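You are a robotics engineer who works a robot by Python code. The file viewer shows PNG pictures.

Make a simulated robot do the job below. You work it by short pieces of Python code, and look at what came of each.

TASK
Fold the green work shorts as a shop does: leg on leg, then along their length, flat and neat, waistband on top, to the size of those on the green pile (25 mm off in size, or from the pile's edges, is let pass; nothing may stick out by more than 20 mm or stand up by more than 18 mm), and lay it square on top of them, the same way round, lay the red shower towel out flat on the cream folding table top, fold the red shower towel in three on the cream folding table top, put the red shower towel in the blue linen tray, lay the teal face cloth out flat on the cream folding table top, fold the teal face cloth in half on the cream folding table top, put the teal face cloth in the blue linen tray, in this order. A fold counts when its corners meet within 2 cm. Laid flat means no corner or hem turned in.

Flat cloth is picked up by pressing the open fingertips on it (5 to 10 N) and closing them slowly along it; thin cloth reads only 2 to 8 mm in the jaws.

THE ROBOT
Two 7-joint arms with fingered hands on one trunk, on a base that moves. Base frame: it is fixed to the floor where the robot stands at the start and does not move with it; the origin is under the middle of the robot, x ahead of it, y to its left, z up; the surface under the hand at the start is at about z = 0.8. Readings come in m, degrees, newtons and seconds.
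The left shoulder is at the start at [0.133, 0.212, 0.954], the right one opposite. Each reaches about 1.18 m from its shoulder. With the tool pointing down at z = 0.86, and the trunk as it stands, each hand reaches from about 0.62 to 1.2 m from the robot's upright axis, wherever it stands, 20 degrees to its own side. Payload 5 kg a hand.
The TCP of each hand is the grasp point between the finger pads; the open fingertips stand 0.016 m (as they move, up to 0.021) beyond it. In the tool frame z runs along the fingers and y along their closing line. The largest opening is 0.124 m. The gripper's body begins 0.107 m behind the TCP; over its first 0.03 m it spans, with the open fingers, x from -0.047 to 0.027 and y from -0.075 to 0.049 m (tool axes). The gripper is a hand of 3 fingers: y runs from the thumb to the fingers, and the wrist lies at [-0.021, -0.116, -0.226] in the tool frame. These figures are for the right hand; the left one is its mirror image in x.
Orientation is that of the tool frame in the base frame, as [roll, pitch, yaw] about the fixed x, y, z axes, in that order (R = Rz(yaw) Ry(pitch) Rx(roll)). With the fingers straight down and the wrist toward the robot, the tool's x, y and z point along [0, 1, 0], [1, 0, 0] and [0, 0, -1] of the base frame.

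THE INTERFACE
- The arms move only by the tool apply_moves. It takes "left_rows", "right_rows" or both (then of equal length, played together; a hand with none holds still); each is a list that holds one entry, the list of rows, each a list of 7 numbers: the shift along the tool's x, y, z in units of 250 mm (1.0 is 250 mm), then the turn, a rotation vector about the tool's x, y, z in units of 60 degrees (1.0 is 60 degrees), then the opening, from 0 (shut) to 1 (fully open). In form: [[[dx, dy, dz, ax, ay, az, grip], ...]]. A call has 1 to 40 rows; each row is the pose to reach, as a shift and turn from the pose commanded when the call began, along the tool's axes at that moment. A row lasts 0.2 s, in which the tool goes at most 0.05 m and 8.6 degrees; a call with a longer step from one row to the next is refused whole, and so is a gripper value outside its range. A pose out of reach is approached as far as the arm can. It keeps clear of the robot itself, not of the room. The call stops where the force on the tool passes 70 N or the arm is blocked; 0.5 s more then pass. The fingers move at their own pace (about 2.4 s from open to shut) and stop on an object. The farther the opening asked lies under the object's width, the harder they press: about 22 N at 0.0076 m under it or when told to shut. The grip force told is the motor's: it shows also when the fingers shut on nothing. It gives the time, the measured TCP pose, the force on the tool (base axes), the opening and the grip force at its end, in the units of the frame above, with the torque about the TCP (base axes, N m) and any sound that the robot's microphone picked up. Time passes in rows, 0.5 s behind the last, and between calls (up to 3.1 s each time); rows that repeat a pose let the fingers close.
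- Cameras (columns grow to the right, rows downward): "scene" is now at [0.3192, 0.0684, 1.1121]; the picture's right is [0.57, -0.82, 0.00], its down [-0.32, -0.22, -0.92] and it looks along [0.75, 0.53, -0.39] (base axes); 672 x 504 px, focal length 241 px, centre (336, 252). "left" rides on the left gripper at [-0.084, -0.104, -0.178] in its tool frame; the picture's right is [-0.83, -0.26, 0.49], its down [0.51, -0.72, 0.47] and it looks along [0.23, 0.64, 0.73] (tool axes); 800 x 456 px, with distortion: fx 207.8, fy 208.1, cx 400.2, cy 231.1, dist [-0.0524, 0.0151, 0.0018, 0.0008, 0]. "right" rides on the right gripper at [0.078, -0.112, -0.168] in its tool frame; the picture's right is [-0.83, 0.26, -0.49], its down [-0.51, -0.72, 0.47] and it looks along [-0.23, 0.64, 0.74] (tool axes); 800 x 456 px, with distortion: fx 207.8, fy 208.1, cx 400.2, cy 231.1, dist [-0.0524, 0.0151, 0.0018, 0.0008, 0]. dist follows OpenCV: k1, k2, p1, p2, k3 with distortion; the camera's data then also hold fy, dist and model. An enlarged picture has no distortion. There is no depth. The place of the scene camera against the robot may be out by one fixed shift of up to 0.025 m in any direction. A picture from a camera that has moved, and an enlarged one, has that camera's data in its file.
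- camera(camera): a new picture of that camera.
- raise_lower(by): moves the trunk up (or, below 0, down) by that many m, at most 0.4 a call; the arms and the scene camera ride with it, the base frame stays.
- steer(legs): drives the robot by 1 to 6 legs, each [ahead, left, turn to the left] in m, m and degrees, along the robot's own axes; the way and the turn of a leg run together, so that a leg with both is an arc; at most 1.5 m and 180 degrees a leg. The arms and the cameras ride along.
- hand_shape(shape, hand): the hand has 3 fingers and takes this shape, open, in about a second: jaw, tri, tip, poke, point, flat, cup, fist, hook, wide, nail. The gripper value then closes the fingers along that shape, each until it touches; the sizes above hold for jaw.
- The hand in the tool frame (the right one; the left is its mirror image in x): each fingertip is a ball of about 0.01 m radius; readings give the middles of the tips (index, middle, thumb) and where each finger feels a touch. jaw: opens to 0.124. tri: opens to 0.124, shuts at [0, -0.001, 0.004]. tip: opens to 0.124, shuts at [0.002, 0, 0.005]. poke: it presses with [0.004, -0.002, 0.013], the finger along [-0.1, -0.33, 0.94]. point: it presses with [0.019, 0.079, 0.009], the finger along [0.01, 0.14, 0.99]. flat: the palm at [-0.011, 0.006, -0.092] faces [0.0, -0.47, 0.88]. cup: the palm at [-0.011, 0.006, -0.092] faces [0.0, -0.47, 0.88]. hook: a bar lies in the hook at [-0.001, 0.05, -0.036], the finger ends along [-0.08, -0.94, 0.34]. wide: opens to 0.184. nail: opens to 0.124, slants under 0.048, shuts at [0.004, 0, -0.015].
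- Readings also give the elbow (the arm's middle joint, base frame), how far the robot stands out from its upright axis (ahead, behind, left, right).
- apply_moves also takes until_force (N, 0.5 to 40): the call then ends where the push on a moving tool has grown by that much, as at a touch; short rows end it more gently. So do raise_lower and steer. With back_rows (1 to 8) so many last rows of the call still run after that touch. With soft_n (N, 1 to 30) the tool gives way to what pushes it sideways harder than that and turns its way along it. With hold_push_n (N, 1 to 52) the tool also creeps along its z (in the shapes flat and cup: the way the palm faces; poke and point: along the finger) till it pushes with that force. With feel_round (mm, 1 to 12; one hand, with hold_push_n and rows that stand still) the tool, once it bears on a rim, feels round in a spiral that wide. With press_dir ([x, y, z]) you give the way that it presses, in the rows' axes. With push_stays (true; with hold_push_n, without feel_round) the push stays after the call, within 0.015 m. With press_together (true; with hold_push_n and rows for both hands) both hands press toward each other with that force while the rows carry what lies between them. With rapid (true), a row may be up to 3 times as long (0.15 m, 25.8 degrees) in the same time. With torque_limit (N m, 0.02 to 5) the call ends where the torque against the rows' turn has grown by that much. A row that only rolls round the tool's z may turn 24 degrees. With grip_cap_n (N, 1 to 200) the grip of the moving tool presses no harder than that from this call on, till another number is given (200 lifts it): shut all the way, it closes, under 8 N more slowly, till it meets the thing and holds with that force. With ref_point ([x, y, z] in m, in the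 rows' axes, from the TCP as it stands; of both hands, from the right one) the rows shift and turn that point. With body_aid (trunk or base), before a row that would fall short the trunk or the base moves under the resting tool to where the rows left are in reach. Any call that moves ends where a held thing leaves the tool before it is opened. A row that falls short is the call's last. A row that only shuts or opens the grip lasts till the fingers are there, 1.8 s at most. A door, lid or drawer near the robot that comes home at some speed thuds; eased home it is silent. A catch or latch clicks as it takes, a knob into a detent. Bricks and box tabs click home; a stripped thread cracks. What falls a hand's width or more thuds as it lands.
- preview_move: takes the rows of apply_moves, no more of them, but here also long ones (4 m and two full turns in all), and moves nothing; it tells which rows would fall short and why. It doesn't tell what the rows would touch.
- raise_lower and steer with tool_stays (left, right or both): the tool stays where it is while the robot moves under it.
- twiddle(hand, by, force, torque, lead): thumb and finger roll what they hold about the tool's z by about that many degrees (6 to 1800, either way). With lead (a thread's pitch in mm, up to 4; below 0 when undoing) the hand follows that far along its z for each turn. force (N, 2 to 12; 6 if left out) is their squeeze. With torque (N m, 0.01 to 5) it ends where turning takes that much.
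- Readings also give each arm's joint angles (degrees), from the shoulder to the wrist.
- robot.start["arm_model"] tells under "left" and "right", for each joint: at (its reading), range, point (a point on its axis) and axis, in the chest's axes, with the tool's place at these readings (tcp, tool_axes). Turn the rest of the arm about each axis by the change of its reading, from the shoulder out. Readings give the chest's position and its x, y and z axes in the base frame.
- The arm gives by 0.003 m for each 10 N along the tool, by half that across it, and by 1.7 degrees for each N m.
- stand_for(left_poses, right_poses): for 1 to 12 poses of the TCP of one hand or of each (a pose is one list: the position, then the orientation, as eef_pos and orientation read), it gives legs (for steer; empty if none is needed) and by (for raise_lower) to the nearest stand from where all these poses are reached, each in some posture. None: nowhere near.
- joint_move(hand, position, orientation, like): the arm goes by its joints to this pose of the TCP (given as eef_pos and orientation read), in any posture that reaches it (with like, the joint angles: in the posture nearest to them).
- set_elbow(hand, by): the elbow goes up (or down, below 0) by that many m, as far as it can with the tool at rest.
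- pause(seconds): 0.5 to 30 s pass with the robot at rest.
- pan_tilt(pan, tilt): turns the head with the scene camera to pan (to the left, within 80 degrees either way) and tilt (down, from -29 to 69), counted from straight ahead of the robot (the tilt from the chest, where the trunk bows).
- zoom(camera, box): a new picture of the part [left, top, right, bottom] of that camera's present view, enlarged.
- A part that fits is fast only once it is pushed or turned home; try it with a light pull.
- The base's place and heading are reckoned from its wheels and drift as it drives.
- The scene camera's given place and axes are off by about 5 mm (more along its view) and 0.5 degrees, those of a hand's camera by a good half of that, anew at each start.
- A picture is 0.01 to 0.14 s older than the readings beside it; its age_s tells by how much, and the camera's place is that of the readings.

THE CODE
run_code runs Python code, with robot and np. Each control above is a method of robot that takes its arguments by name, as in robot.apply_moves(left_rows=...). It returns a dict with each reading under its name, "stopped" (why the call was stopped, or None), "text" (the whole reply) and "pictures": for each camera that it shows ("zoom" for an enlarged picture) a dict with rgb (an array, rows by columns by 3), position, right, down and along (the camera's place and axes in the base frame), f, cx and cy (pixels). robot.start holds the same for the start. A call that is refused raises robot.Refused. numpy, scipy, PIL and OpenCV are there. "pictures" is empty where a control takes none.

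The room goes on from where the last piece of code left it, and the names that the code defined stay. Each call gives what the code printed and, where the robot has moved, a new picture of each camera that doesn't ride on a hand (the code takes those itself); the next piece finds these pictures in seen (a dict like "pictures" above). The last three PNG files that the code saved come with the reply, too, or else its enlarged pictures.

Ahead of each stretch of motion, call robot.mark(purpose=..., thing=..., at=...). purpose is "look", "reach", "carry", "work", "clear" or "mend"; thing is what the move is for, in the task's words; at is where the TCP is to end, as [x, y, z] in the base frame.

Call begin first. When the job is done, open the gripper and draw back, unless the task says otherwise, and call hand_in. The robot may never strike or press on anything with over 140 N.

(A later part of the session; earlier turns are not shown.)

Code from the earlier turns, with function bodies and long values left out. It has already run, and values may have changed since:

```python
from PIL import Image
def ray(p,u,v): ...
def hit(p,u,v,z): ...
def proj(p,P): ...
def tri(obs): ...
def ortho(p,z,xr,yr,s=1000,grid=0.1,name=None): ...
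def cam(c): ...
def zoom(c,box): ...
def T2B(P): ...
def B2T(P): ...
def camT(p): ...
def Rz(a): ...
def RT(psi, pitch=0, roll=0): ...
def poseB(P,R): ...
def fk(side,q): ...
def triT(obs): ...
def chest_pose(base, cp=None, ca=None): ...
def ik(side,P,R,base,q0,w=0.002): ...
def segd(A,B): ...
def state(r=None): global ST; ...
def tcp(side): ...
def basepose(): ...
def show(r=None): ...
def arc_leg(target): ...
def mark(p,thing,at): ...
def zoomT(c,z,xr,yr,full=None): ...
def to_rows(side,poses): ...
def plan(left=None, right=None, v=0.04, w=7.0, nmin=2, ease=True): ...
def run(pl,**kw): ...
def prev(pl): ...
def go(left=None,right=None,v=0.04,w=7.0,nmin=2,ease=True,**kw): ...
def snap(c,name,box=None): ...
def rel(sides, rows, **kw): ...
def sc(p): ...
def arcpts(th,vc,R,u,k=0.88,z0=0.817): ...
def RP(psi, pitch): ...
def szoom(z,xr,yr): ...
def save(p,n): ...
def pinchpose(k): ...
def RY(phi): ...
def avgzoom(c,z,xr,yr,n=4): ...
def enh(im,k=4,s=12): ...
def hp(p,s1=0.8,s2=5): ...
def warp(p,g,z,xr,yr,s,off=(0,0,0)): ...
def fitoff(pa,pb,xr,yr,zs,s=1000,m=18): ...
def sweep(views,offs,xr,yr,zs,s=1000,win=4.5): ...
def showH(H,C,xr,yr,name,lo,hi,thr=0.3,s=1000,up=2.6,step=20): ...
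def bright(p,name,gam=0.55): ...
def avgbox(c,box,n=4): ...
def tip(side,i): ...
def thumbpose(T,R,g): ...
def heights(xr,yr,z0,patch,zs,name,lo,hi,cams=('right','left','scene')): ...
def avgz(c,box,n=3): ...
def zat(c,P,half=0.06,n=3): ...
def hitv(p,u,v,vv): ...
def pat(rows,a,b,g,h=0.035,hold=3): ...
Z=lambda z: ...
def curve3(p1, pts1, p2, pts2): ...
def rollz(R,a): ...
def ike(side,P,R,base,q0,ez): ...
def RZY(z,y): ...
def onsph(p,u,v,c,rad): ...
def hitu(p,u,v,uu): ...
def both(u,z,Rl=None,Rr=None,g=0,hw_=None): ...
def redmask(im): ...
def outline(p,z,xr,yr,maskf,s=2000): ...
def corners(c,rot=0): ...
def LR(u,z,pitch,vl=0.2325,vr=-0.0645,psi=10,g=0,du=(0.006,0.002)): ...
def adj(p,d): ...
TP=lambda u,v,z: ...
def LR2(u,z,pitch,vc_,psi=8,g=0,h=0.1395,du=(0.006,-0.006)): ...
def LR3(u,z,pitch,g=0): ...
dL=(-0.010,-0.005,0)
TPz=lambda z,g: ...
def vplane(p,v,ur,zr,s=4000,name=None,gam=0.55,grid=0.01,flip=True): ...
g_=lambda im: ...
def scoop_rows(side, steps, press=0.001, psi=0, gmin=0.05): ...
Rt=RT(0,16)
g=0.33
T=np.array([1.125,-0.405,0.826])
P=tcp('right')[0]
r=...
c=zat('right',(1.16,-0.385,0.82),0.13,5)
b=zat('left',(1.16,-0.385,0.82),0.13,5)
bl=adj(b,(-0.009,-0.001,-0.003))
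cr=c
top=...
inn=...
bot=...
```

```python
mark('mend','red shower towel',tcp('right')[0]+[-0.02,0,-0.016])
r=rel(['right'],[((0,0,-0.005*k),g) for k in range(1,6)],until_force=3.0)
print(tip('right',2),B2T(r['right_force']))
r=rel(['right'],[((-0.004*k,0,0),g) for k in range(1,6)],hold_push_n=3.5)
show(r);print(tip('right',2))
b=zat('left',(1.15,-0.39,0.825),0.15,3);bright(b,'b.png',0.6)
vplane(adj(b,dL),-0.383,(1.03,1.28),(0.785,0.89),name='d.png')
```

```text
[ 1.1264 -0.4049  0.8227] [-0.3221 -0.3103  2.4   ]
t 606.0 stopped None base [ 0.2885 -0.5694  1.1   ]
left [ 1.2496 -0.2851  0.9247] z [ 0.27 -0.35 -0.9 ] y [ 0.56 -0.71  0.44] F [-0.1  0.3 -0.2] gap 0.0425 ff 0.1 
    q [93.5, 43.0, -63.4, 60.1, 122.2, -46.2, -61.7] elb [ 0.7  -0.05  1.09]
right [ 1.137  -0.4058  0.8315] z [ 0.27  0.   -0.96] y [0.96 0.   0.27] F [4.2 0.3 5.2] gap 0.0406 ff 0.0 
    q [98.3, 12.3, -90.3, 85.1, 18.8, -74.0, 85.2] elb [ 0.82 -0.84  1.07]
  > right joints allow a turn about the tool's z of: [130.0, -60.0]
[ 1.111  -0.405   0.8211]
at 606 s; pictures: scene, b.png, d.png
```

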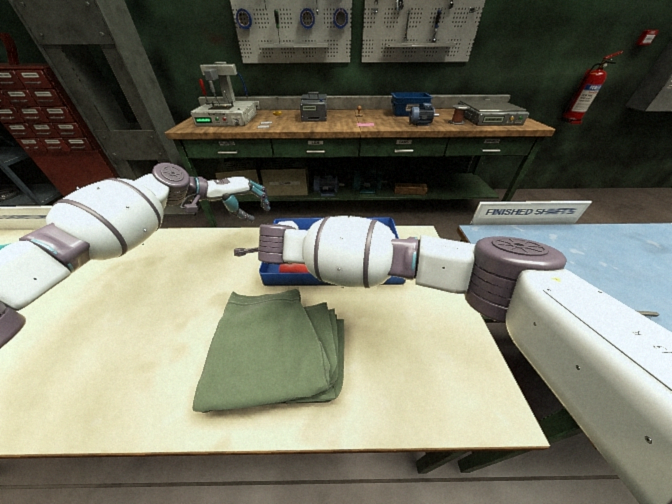

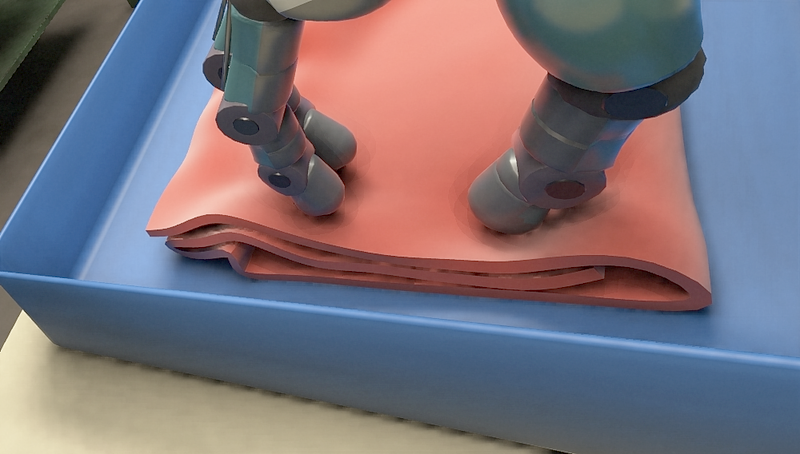

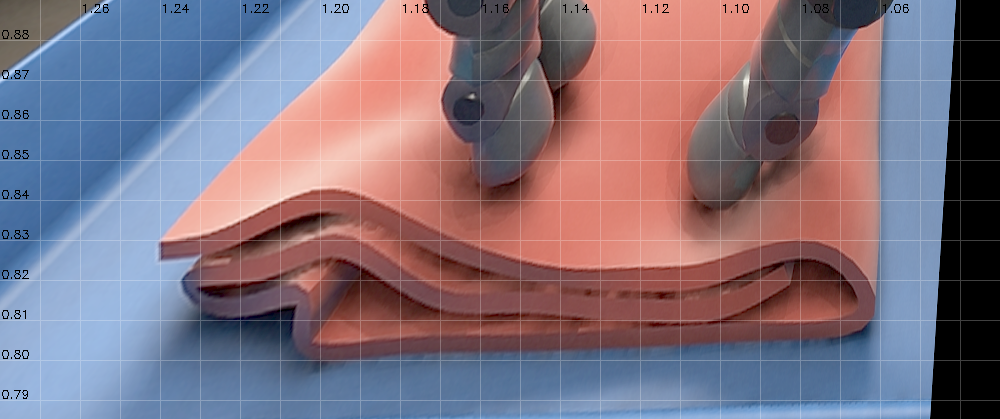

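```python
def fingpose(F,R,g):
    half=0.0105+0.061*g
    return (np.array(F)-R@np.array([0,half,0.004]),R,g)
Rf=RT(0,-3);g=0.7;vv=-0.401
mark('mend','red shower towel',fingpose((1.216,vv,0.824),Rf,g)[0])
P=tcp('right')[0]
r=go(right=[(P+[0.002,0,0.016],Rt,0.36),fingpose((1.197,vv,0.862),RT(0,0),g),fingpose((1.199,vv,0.850),Rf,g)],v=0.02,w=5)
for i in range(3): print(tip('right',i))
b=zat('left',(1.15,-0.39,0.825),0.15,3);bright(b,'b.png',0.6)
vplane(adj(b,dL),-0.383,(1.03,1.28),(0.785,0.89),name='d.png')
```

```text
[ 1.1982 -0.3916  0.8477]
[ 1.1976 -0.4165  0.8479]
[ 1.0909 -0.4012  0.8542]
at 608 s; pictures: scene, b.png, d.png
```

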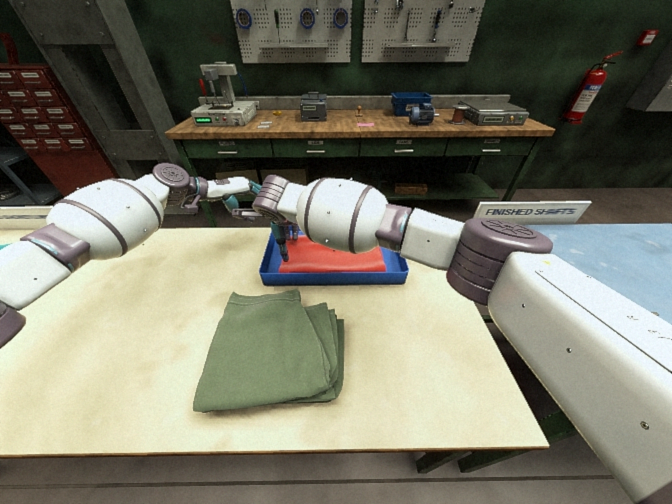

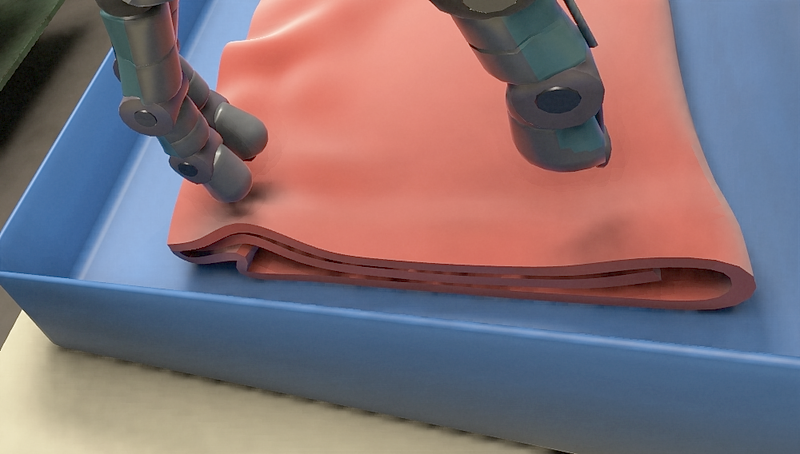

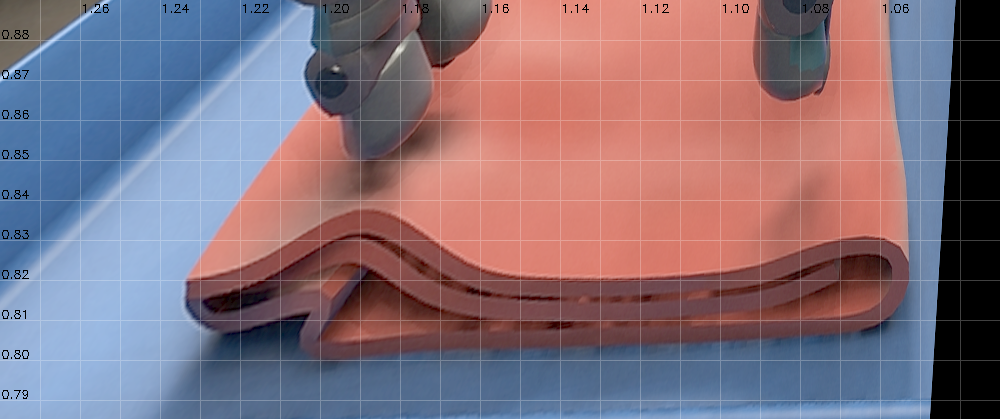

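```python
mark('mend','red shower towel',tcp('right')[0]+[0.021,0,-0.022])
r=rel(['right'],[((-0.002,0,-0.006),g),((-0.002,0,-0.011),g),((0.003,0,-0.012),g),((0.008,0,-0.012),g),((0.013,0,-0.014),g),((0.017,0,-0.017),g)])
show(r)
for i in range(3): print(tip('right',i))
b=zat('left',(1.15,-0.39,0.825),0.15,3);bright(b,'b.png',0.6)
vplane(adj(b,dL),-0.383,(1.03,1.28),(0.785,0.89),name='d.png')
```

```text
t 609.5 stopped None base [ 0.2885 -0.5694  1.1   ]
left [ 1.2496 -0.285   0.9249] z [ 0.27 -0.35 -0.9 ] y [ 0.56 -0.71  0.44] F [-0.2  0.5 -0.3] gap 0.0425 ff 0.1 
    q [93.4, 43.0, -63.4, 60.1, 122.2, -46.2, -61.8] elb [ 0.7  -0.05  1.09]
right [ 1.1621 -0.4004  0.8379] z [-0.05 -0.   -1.  ] y [ 1.    0.01 -0.05] F [-0.1 -0.3  0.1] gap 0.0882 ff 0.0 
    q [100.9, 7.1, -84.2, 69.9, 41.7, -73.2, 68.1] elb [ 0.83 -0.8   1.1 ]
  > right joints allow a turn about the tool's z of: [70.0, -100.0]
[ 1.2149 -0.3916  0.83  ]
[ 1.2144 -0.4165  0.8302]
[ 1.107  -0.4019  0.8357]
at 609 s; pictures: scene, b.png, d.png
```

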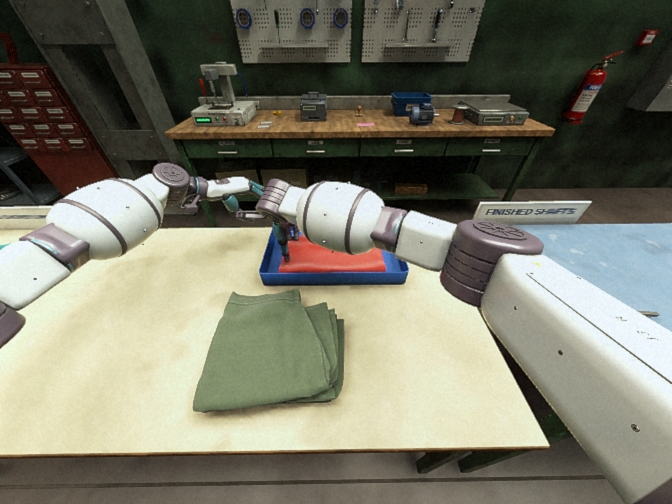

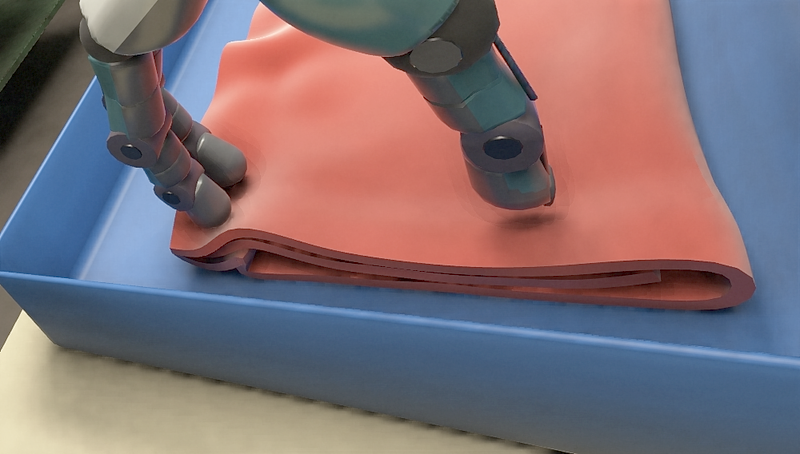

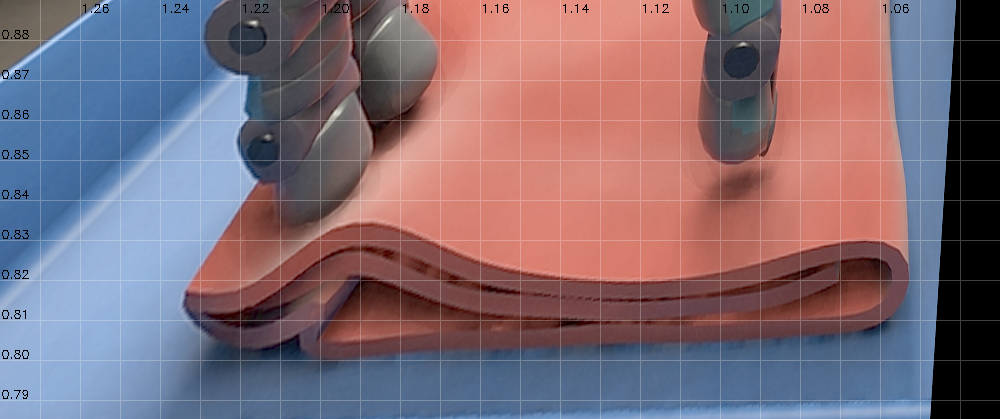

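```python
mark('mend','red shower towel',tcp('right')[0]+[-0.004,0,-0.007])
r=rel(['right'],[((0.003,0,0.003),g),((0.008,-0.002,0.003),g),((0.009,-0.002,0.0),g)])
r=rel(['right'],[((0,0,-0.003*k),g) for k in range(1,5)],until_force=2.5)
print(tip('right',0),B2T(r['right_force']))
b=zat('left',(1.15,-0.39,0.825),0.15,3);vplane(adj(b,dL),-0.383,(1.03,1.28),(0.785,0.89),name='a.png')
r=rel(['right'],[((-0.0035*k,0,0),g) for k in range(1,5)],hold_push_n=3)
show(r)
for i in range(3): print(tip('right',i))
b=zat('left',(1.15,-0.39,0.825),0.15,3);bright(b,'b.png',0.6)
vplane(adj(b,dL),-0.383,(1.03,1.28),(0.785,0.89),name='d.png')
```

```text
[ 1.2242 -0.394   0.8248] [1.2981 0.0708 1.7   ]
t 613.0 stopped None base [ 0.2885 -0.5694  1.1   ]
left [ 1.2496 -0.2851  0.9248] z [ 0.27 -0.35 -0.9 ] y [ 0.56 -0.71  0.44] F [-0.1  0.5 -0.4] gap 0.0425 ff 0.0 
    q [93.4, 43.0, -63.4, 60.1, 122.2, -46.2, -61.8] elb [ 0.7  -0.05  1.09]
right [ 1.1575 -0.4028  0.8312] z [-0.05 -0.   -1.  ] y [ 1.    0.01 -0.05] F [2.5 0.8 1.9] gap 0.0838 ff 5.1 
    q [100.0, 7.7, -83.9, 71.0, 40.4, -73.3, 68.5] elb [ 0.82 -0.8   1.09]
  > right joints allow a turn about the tool's z of: [80.0, -110.0]
[ 1.2094 -0.3948  0.824 ]
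[ 1.2095 -0.4188  0.8233]
[ 1.1075 -0.4036  0.8295]
at 614 s; pictures: scene, a.png, b.png, d.png
```

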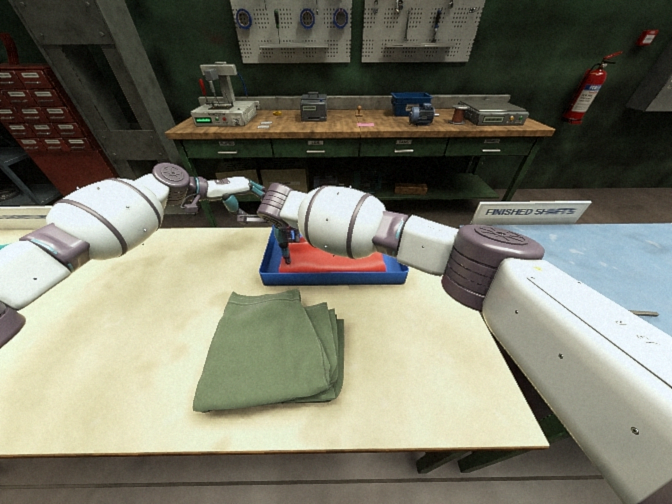

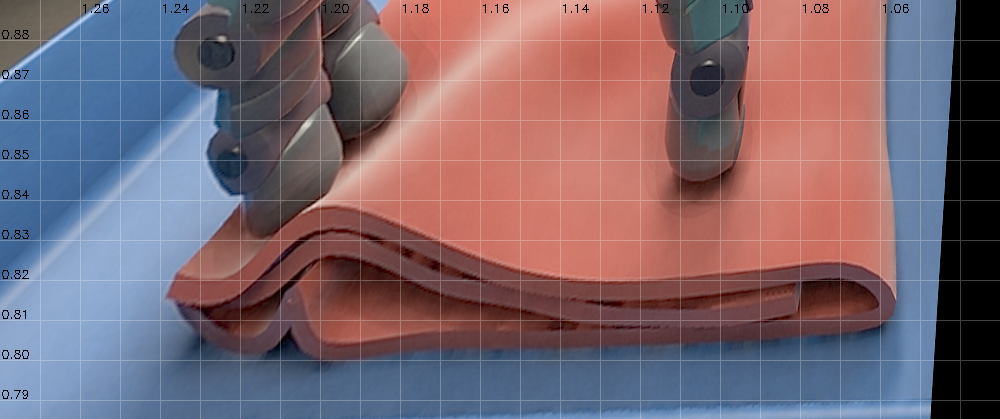

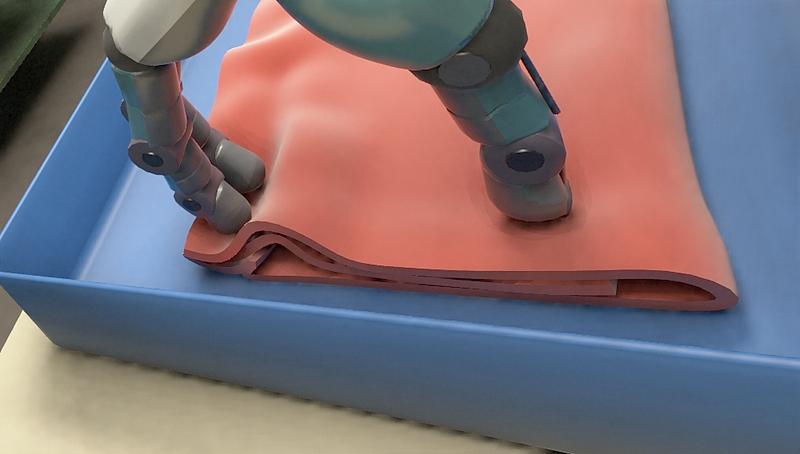

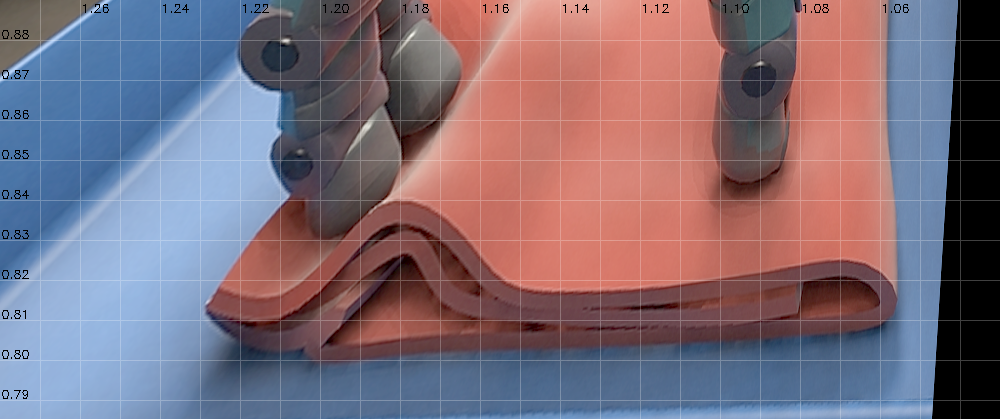

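```python
mark('mend','red shower towel',tcp('right')[0]+[0.026,0,0])
r=rel(['right'],[((0.0045*k,0,0),g) for k in range(1,7)],hold_push_n=3)
show(r)
for i in range(3): print(tip('right',i))
b=zat('left',(1.15,-0.39,0.825),0.15,3);bright(b,'b.png',0.6)
vplane(adj(b,dL),-0.383,(1.03,1.28),(0.785,0.89),name='d.png')
```

```text
t 615.4 stopped None base [ 0.2885 -0.5694  1.1   ]
left [ 1.2496 -0.285   0.925 ] z [ 0.27 -0.35 -0.9 ] y [ 0.56 -0.71  0.44] F [-0.1  0.4 -0.2] gap 0.0425 ff 0.1 
    q [93.5, 43.0, -63.4, 60.1, 122.2, -46.2, -61.7] elb [ 0.7  -0.05  1.1 ]
right [ 1.184  -0.4024  0.8287] z [-0.05 -0.   -1.  ] y [ 1.    0.   -0.05] F [-0.5  0.1  0.6] gap 0.0892 ff 0.0 
    q [100.2, 5.5, -83.0, 64.7, 41.3, -71.0, 65.0] elb [ 0.83 -0.78  1.09]
  > right joints allow a turn about the tool's z of: [70.0, -90.0]
[ 1.2367 -0.394   0.8216]
[ 1.2365 -0.4182  0.8217]
[ 1.1293 -0.4025  0.8272]
at 615 s; pictures: scene, b.png, d.png
```

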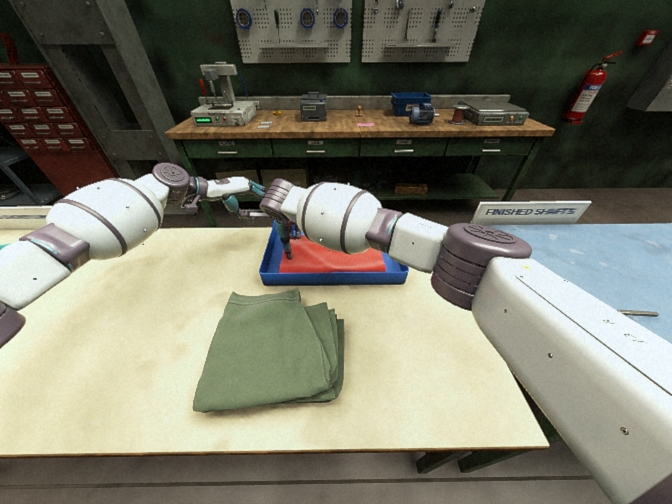

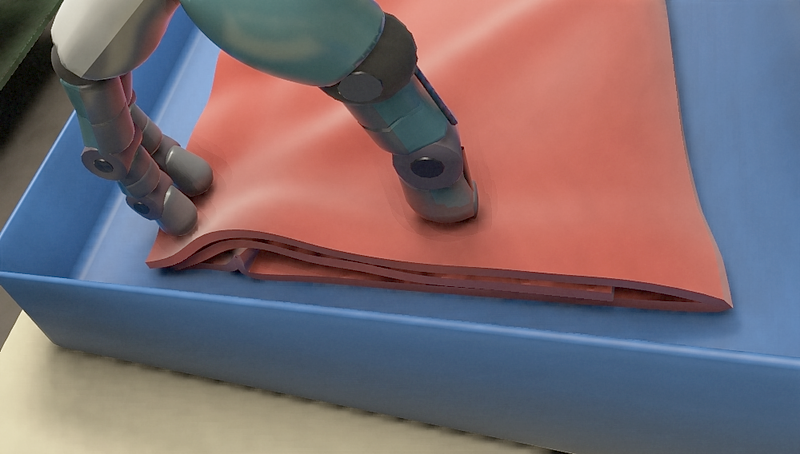

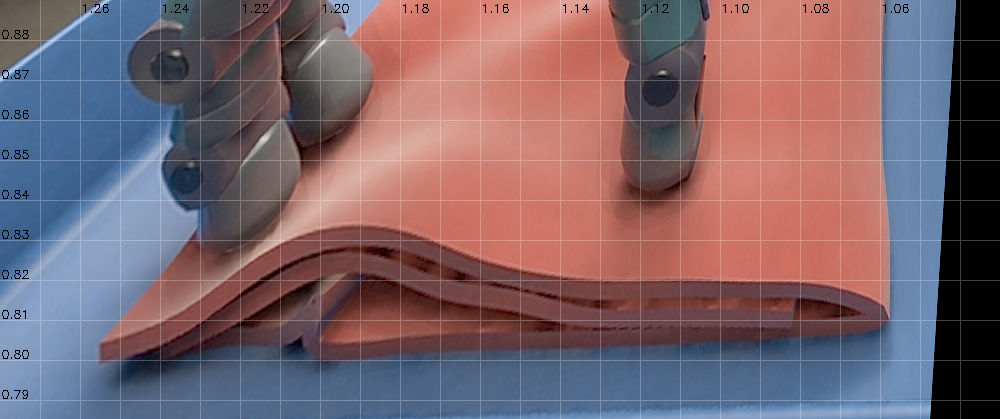

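```python
mark('mend','red shower towel',tcp('right')[0]+[-0.016,0,0])
r=rel(['right'],[((-0.003,0,0.002),g),((-0.007,0,0.003),g),((-0.011,0,0.004),g),((-0.015,0,0.005),g)])
show(r)
for i in range(3): print(tip('right',i))
b=zat('left',(1.15,-0.39,0.825),0.15,3);bright(b,'b.png',0.6)
vplane(adj(b,dL),-0.383,(1.03,1.28),(0.785,0.89),name='d.png')
```

```text
t 616.6 stopped None base [ 0.2885 -0.5694  1.1   ]
left [ 1.2497 -0.2851  0.9248] z [ 0.27 -0.35 -0.9 ] y [ 0.56 -0.71  0.44] F [-0.1  0.6 -0.3] gap 0.0425 ff 0.1 
    q [93.4, 43.0, -63.4, 60.1, 122.2, -46.2, -61.8] elb [ 0.7  -0.05  1.09]
right [ 1.1694 -0.4025  0.8326] z [-0.05 -0.   -1.  ] y [ 1.    0.   -0.05] F [ 0.6  0.2 -0.1] gap 0.0874 ff 0.1 
    q [99.9, 6.7, -82.9, 68.3, 40.6, -72.7, 66.7] elb [ 0.82 -0.79  1.09]
  > right joints allow a turn about the tool's z of: [70.0, -100.0]
[ 1.2224 -0.3929  0.8256]
[ 1.2217 -0.4178  0.8247]
[ 1.1148 -0.4026  0.831 ]
at 617 s; pictures: scene, b.png, d.png
```

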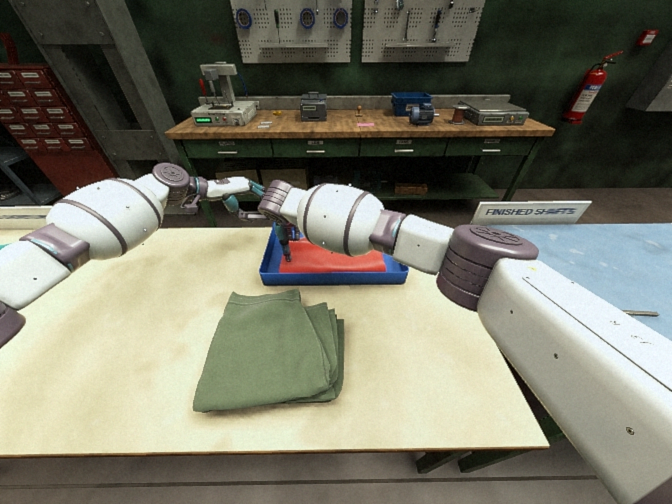

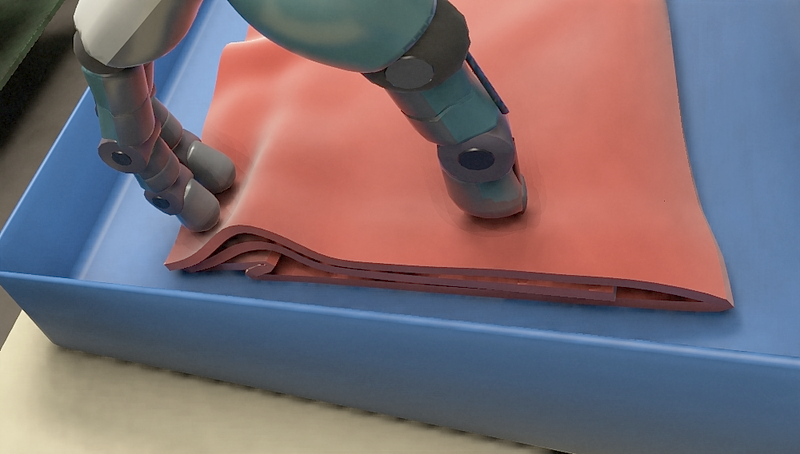

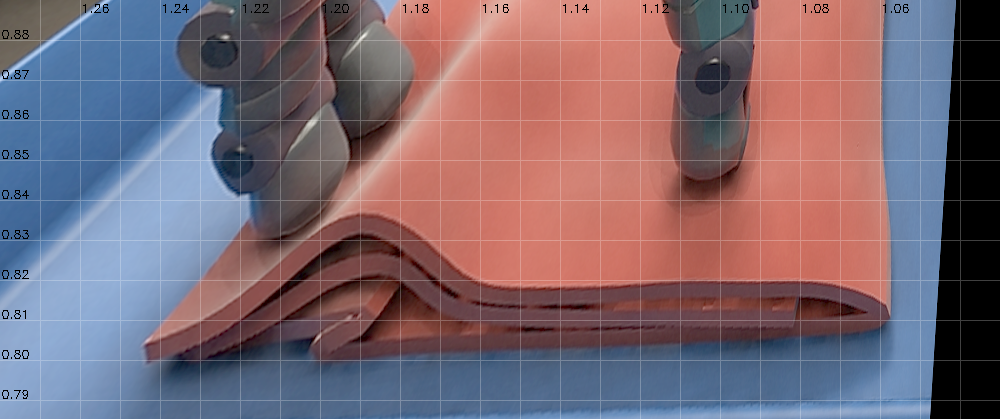

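```python
Rr=RT(0,-7);g0=0.26
Pp=np.array([1.226,-0.555,0.824])
mark('mend','red shower towel',Pp+[0,0,0.03])
P=tcp('right')[0]
r=go(right=[(P+[0.002,0,0.018],RT(0,-3),0.7),((1.20,-0.47,0.875),RT(0,-5),0.45),(Pp+[0,0.008,0.045],Rr,g0),(Pp+[0,0,0.033],Rr,g0)],v=0.035)
show(r)
for i in range(3): print(tip('right',i))
pl_=adj(zat('left',(1.2,-0.52,0.82),0.2,5),(-0.009,-0.001,-0.003))
im2=ortho(pl_,0.818,(1.02,1.32),(-0.68,-0.34),s=2200,grid=0.02)
pr_=zat('right',(1.22,-0.53,0.82),0.14,5)
im3=ortho(pr_,0.818,(1.02,1.32),(-0.68,-0.34),s=2200,grid=0.02)
Image.fromarray(g_(im2)).save('b.png');Image.fromarray(g_(im3)).save('c.png')
b=zat('left',(1.15,-0.39,0.825),0.15,3);vplane(adj(b,dL),-0.383,(1.03,1.28),(0.785,0.89),name='d.png')
```

```text
t 618.5 stopped None base [ 0.2885 -0.5694  1.1   ]
left [ 1.2496 -0.285   0.9251] z [ 0.27 -0.35 -0.9 ] y [ 0.56 -0.71  0.44] F [ 0.   0.3 -0.2] gap 0.0425 ff 0.1 
    q [93.5, 43.0, -63.4, 60.2, 122.1, -46.2, -61.7] elb [ 0.7  -0.05  1.09]
right [ 1.2249 -0.555   0.8564] z [-0.13  0.   -0.99] y [ 0.99  0.   -0.13] F [ 0.3  0.3 -0.1] gap 0.033 ff 0.0 
    q [101.9, 17.4, -79.2, 66.2, 50.7, -69.9, 52.5] elb [ 0.82 -0.88  1.11]
  > right joints allow a turn about the tool's z of: [80.0, -80.0]
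[ 1.2476 -0.5471  0.8484]
[ 1.2496 -0.5707  0.8482]
[ 1.1984 -0.5555  0.8563]
at 619 s; pictures: scene, b.png, c.png, d.png
```

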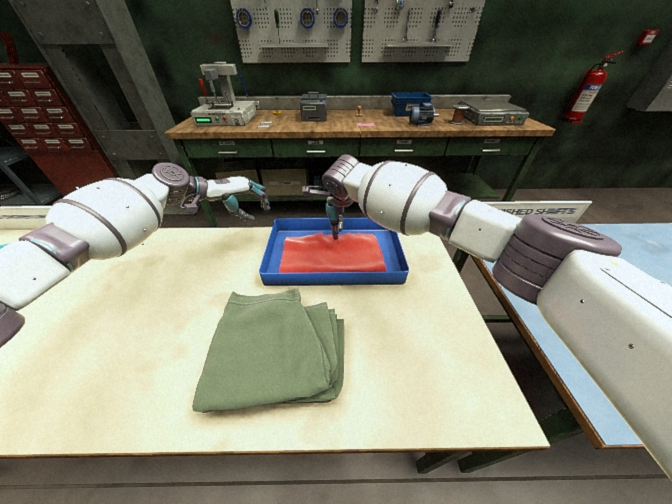

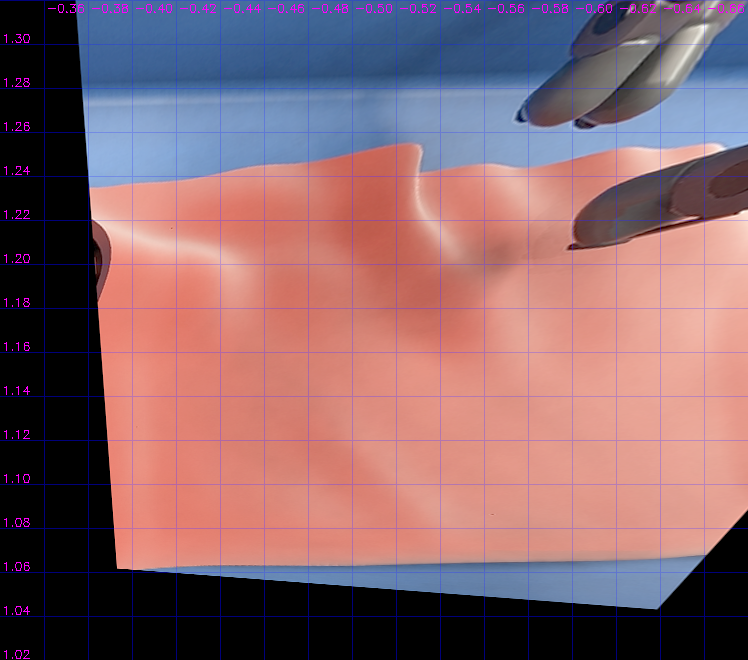

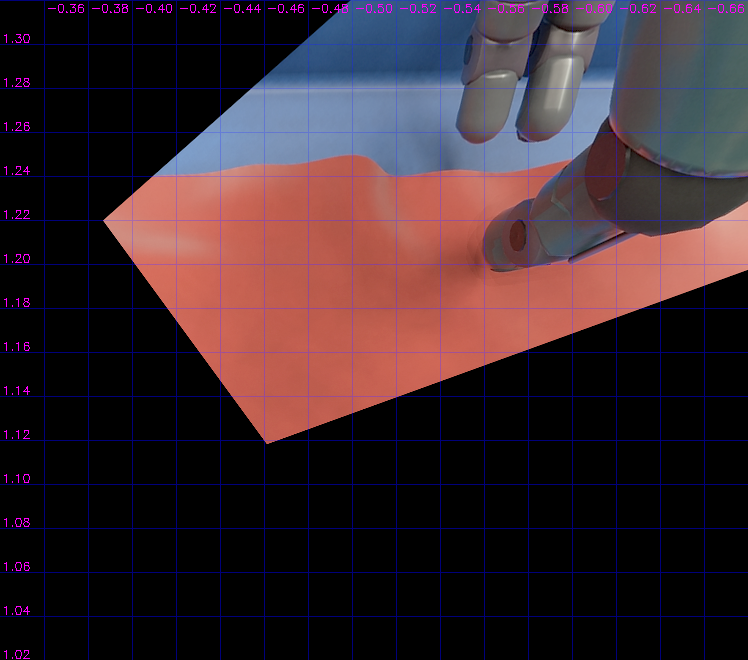

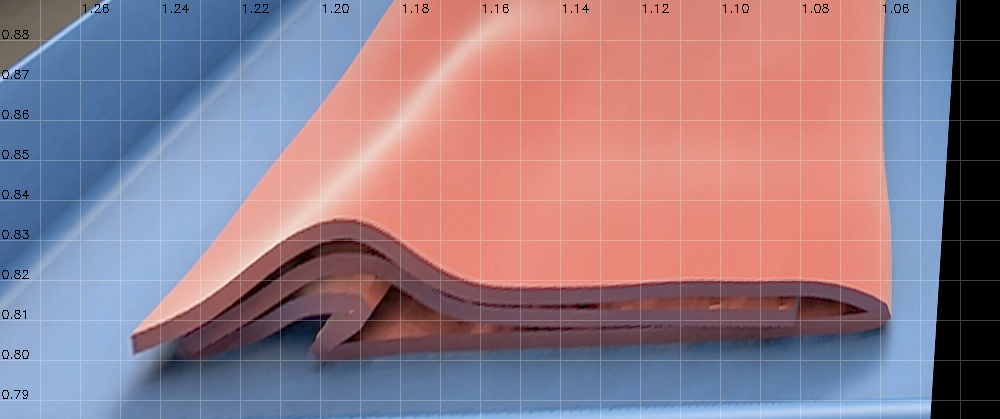

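```python
mark('mend','red shower towel',(1.215,-0.555,0.827))
r=go(right=[((1.2262,-0.555,0.834),Rr,g0)],v=0.012)
r=rel(['right'],[((0,0,-0.004*k),g0) for k in range(1,6)],until_force=5)
show(r)
for i in range(3): print(tip('right',i))
c=zat('right',(1.225,-0.555,0.825),0.09,3);bright(c,'c.png',0.6)
b=zat('left',(1.22,-0.555,0.825),0.09,3);bright(b,'b.png',0.6)
```

```text
t 621.3 stopped stopped in row 5 (right hand): the force on the tool changed by as much as was asked; the commanded pose now lies on the row's line, as far along as the tool got base [ 0.2885 -0.5694  1.1   ]
left [ 1.2493 -0.2852  0.9253] z [ 0.27 -0.35 -0.9 ] y [ 0.56 -0.71  0.44] F [-0.3  0.4 -0.4] gap 0.0425 ff 0.2 
    q [93.5, 43.0, -63.4, 60.1, 122.1, -46.2, -61.7] elb [ 0.7  -0.05  1.09]
right [ 1.2261 -0.5544  0.8231] z [-0.12  0.   -0.99] y [ 0.99 -0.01 -0.12] F [-2.   0.5  3.2] gap 0.0335 ff 0.0 
    q [99.7, 16.5, -79.3, 64.4, 48.6, -67.9, 53.0] elb [ 0.82 -0.88  1.09]
  > right joints allow a turn about the tool's z of: [70.0, -80.0]
  > stopped in row 5 (right hand): the force on the tool changed by as much as was asked; the commanded pose now lies on the row's line, as far along as the tool got
[ 1.2523 -0.5454  0.8156]
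[ 1.2506 -0.5702  0.815 ]
[ 1.1972 -0.5541  0.8234]
at 621 s; pictures: scene, c.png, b.png
```

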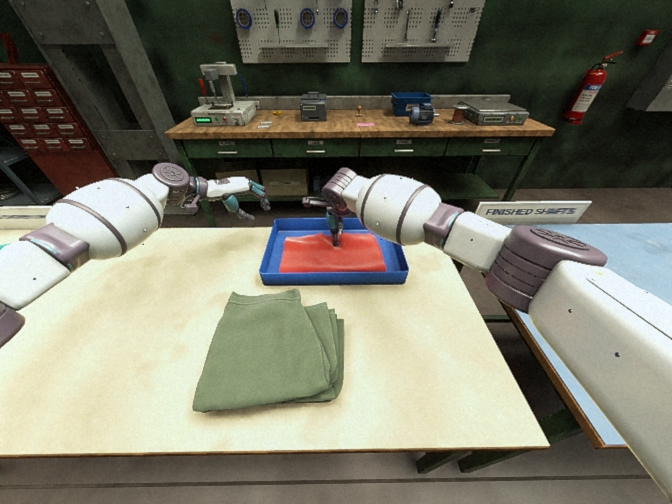

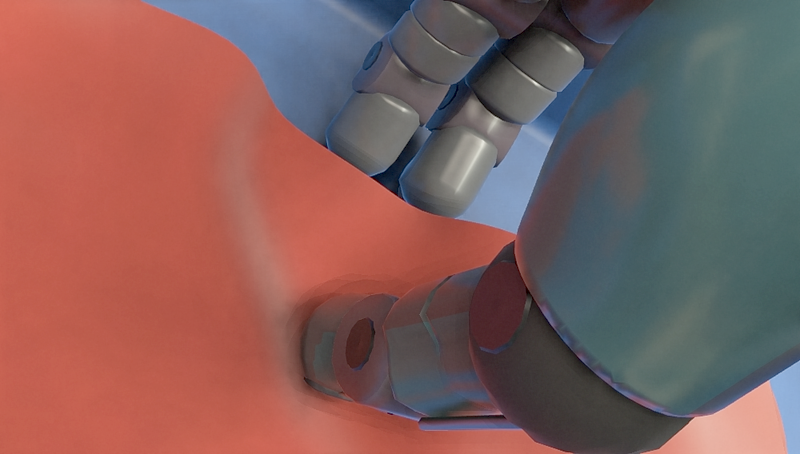

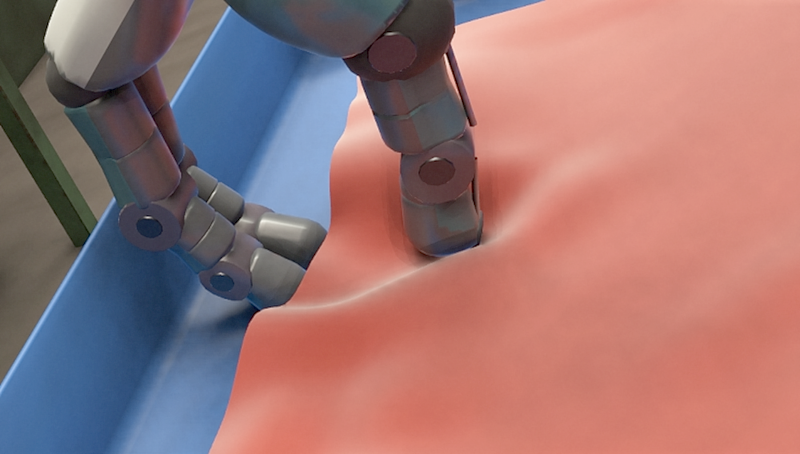

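```python
pl={'right':scoop_rows('right',[(-8,0.22),(-10,0.18),(-10,0.145),(-5,0.12),(1,0.09),(2,0.04),(2,0.0)])}
r=run(pl);print(r['right_finger_gap'],r['right_finger_force'],tcp('right')[0])
mark('mend','red shower towel',(1.245,-0.555,0.853))
P=tcp('right')[0]
r=go(right=[(P+[0.002,0,0.012],RT(0,2),0),(P+[0.012,0,0.024],RT(0,0),0),(P+[0.026,0,0.028],RT(0,-2),0)],v=0.008)
show(r)
a=zat('scene',(1.15,-0.55,0.82),0.26);bright(a,'a.png',0.7)
b=zat('left',(1.17,-0.45,0.825),0.2,3);bright(b,'b.png',0.6)
vplane(adj(b,dL),-0.383,(1.03,1.28),(0.785,0.89),name='d.png')
```

```text
0.0073 21.7 [ 1.213  -0.5527  0.8278]
t 625.1 stopped None base [ 0.2885 -0.5694  1.1   ]
left [ 1.2498 -0.2851  0.9249] z [ 0.27 -0.35 -0.9 ] y [ 0.56 -0.71  0.44] F [-0.2  0.2 -0.4] gap 0.0425 ff 0.1 
    q [93.6, 43.0, -63.4, 60.2, 122.1, -46.2, -61.6] elb [ 0.7  -0.05  1.09]
right [ 1.2396 -0.5544  0.8529] z [-0.02 -0.   -1.  ] y [ 1.    0.   -0.02] F [-0.8  0.3 -0.2] gap 0.0064 ff 22.2 
    q [100.7, 17.9, -79.3, 67.9, 44.3, -66.6, 55.6] elb [ 0.82 -0.89  1.1 ]
  > right joints allow a turn about the tool's z of: [80.0, -90.0]
at 625 s; pictures: scene, a.png, b.png, d.png
```

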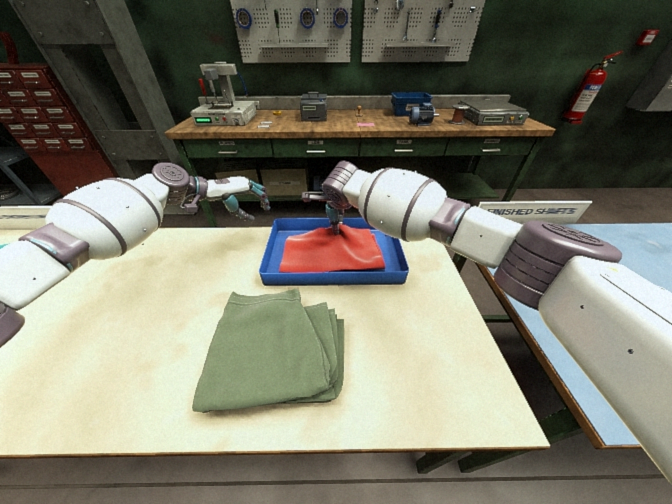

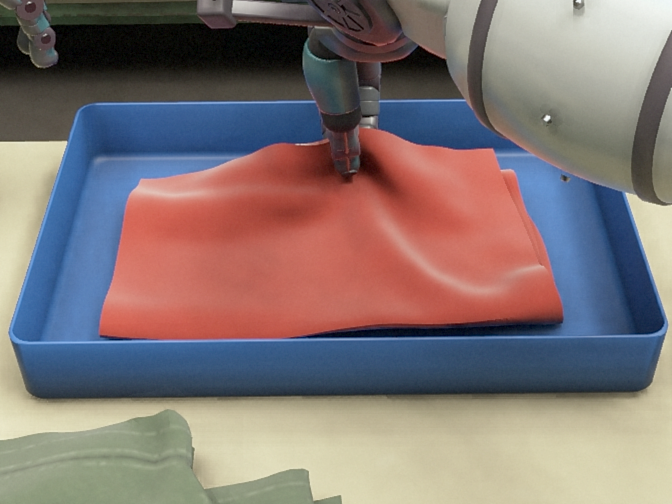

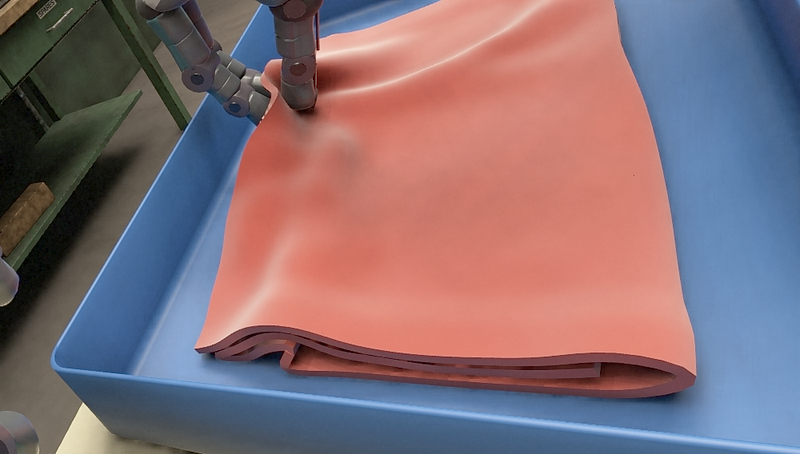

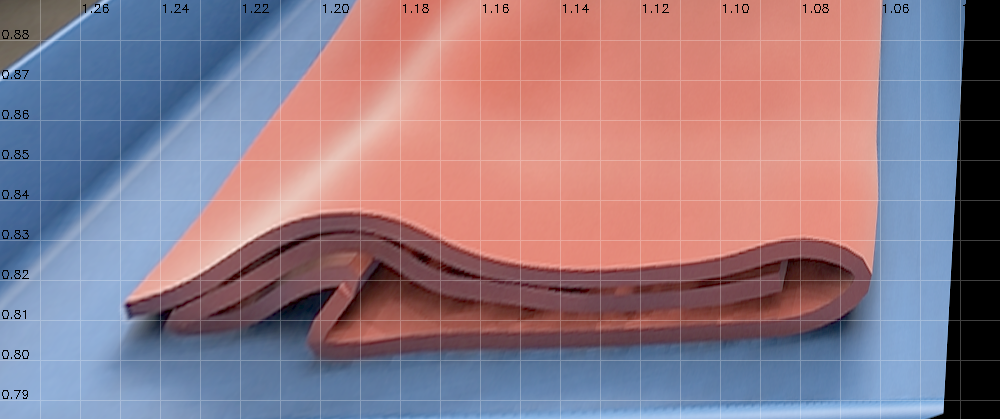

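```python
mark('mend','red shower towel',(1.256,-0.578,0.853))
P=tcp('right')[0]
r=go(right=[(P+[0.016,-0.024,0.002],RT(0,0),0)],v=0.008)
show(r)
a=zat('scene',(1.15,-0.55,0.82),0.26);bright(a,'a.png',0.7)
b=zat('left',(1.17,-0.45,0.825),0.2,3);bright(b,'b.png',0.6)
vplane(adj(b,dL),-0.395,(1.03,1.29),(0.785,0.89),name='d.png')
```

```text
t 626.8 stopped None base [ 0.2885 -0.5694  1.1   ]
left [ 1.2498 -0.2851  0.9248] z [ 0.27 -0.35 -0.9 ] y [ 0.56 -0.71  0.44] F [-0.2  0.4 -0.4] gap 0.0425 ff 0.1 
    q [93.6, 43.0, -63.4, 60.2, 122.1, -46.2, -61.7] elb [ 0.7  -0.05  1.09]
right [ 1.2549 -0.5784  0.8547] z [-0.01 -0.   -1.  ] y [ 1.    0.   -0.01] F [-0.6  0.7 -0.2] gap 0.0064 ff 22.0 
    q [100.6, 19.0, -78.5, 66.4, 44.5, -64.8, 53.4] elb [ 0.81 -0.9   1.1 ]
  > right joints allow a turn about the tool's z of: [80.0, -80.0]
at 627 s; pictures: scene, a.png, b.png, d.png
```

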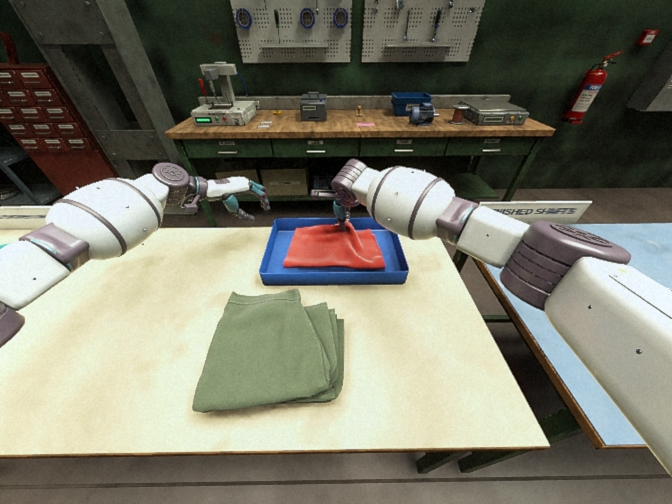

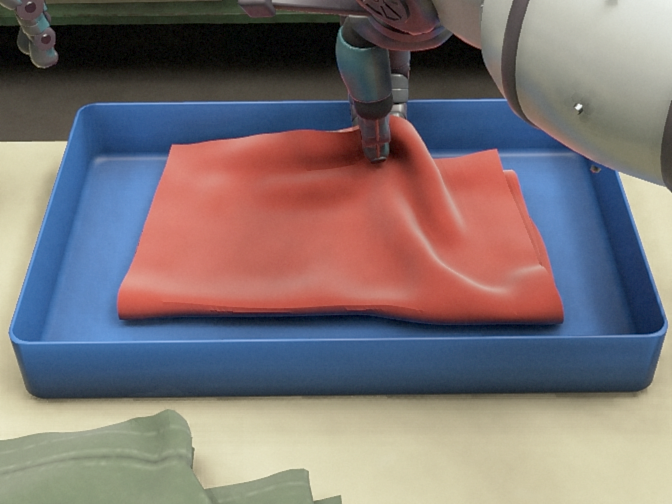

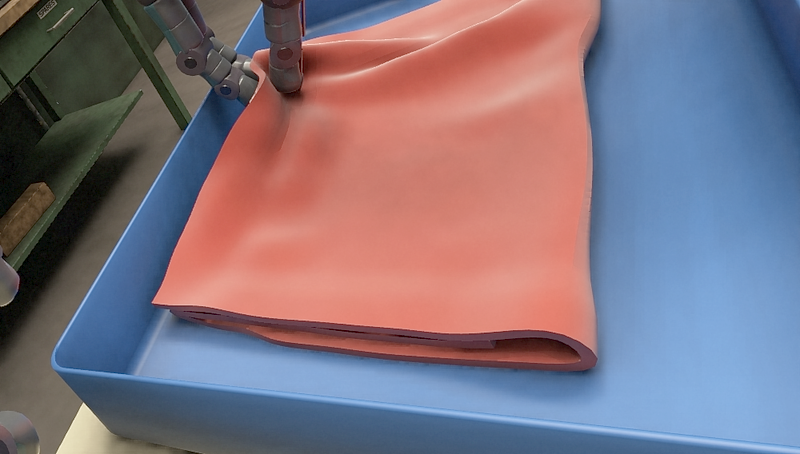

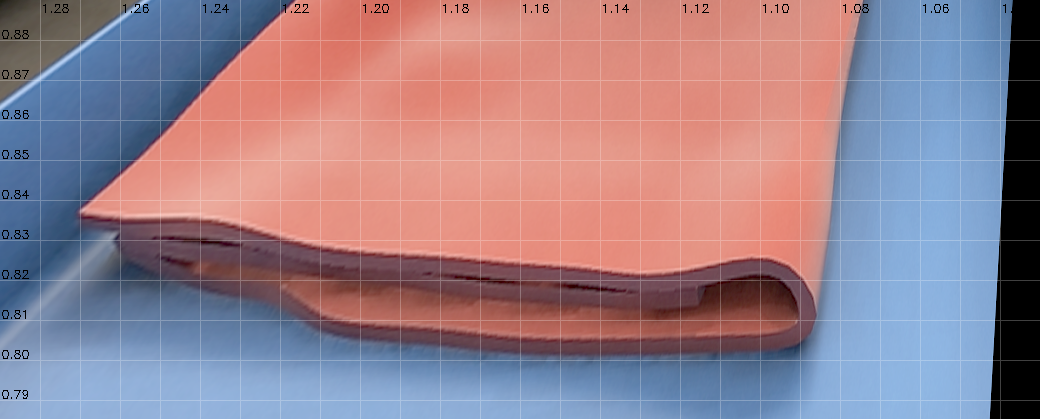

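```python
mark('clear','red shower towel',(1.262,-0.556,0.89))
P=tcp('right')[0]
r=go(right=[((1.250,-0.556,0.853),RT(0,-3),0)],v=0.01)
r=rel(['right'],[((0.001,0,0.001),0.12),((0.003,0,0.004),0.22),((0.007,0,0.009),0.32),((0.012,0,0.014),0.42),((0.016,0,0.022),0.45),((0.016,0,0.035),0.45)])
show(r)
a=zat('scene',(1.15,-0.55,0.82),0.26);bright(a,'a.png',0.7)
b=zat('left',(1.17,-0.45,0.825),0.2,3);bright(b,'b.png',0.6)
vplane(adj(b,dL),-0.40,(1.03,1.29),(0.785,0.89),name='d.png')
```

```text
t 629.9 stopped None base [ 0.2884 -0.5694  1.1   ]
left [ 1.2494 -0.2851  0.9246] z [ 0.27 -0.35 -0.9 ] y [ 0.56 -0.71  0.44] F [-0.1  0.3 -0.2] gap 0.0425 ff 0.2 
    q [93.5, 43.0, -63.4, 60.1, 122.1, -46.2, -61.7] elb [ 0.7  -0.05  1.09]
right [ 1.2661 -0.5559  0.8875] z [-0.04 -0.   -1.  ] y [ 1.    0.   -0.04] F [-0.1  0.1  0.3] gap 0.0503 ff 0.1 
    q [103.3, 15.4, -77.5, 61.7, 47.7, -67.2, 50.5] elb [ 0.83 -0.87  1.12]
  > right joints allow a turn about the tool's z of: [70.0, -70.0]
at 630 s; pictures: scene, a.png, b.png, d.png
```

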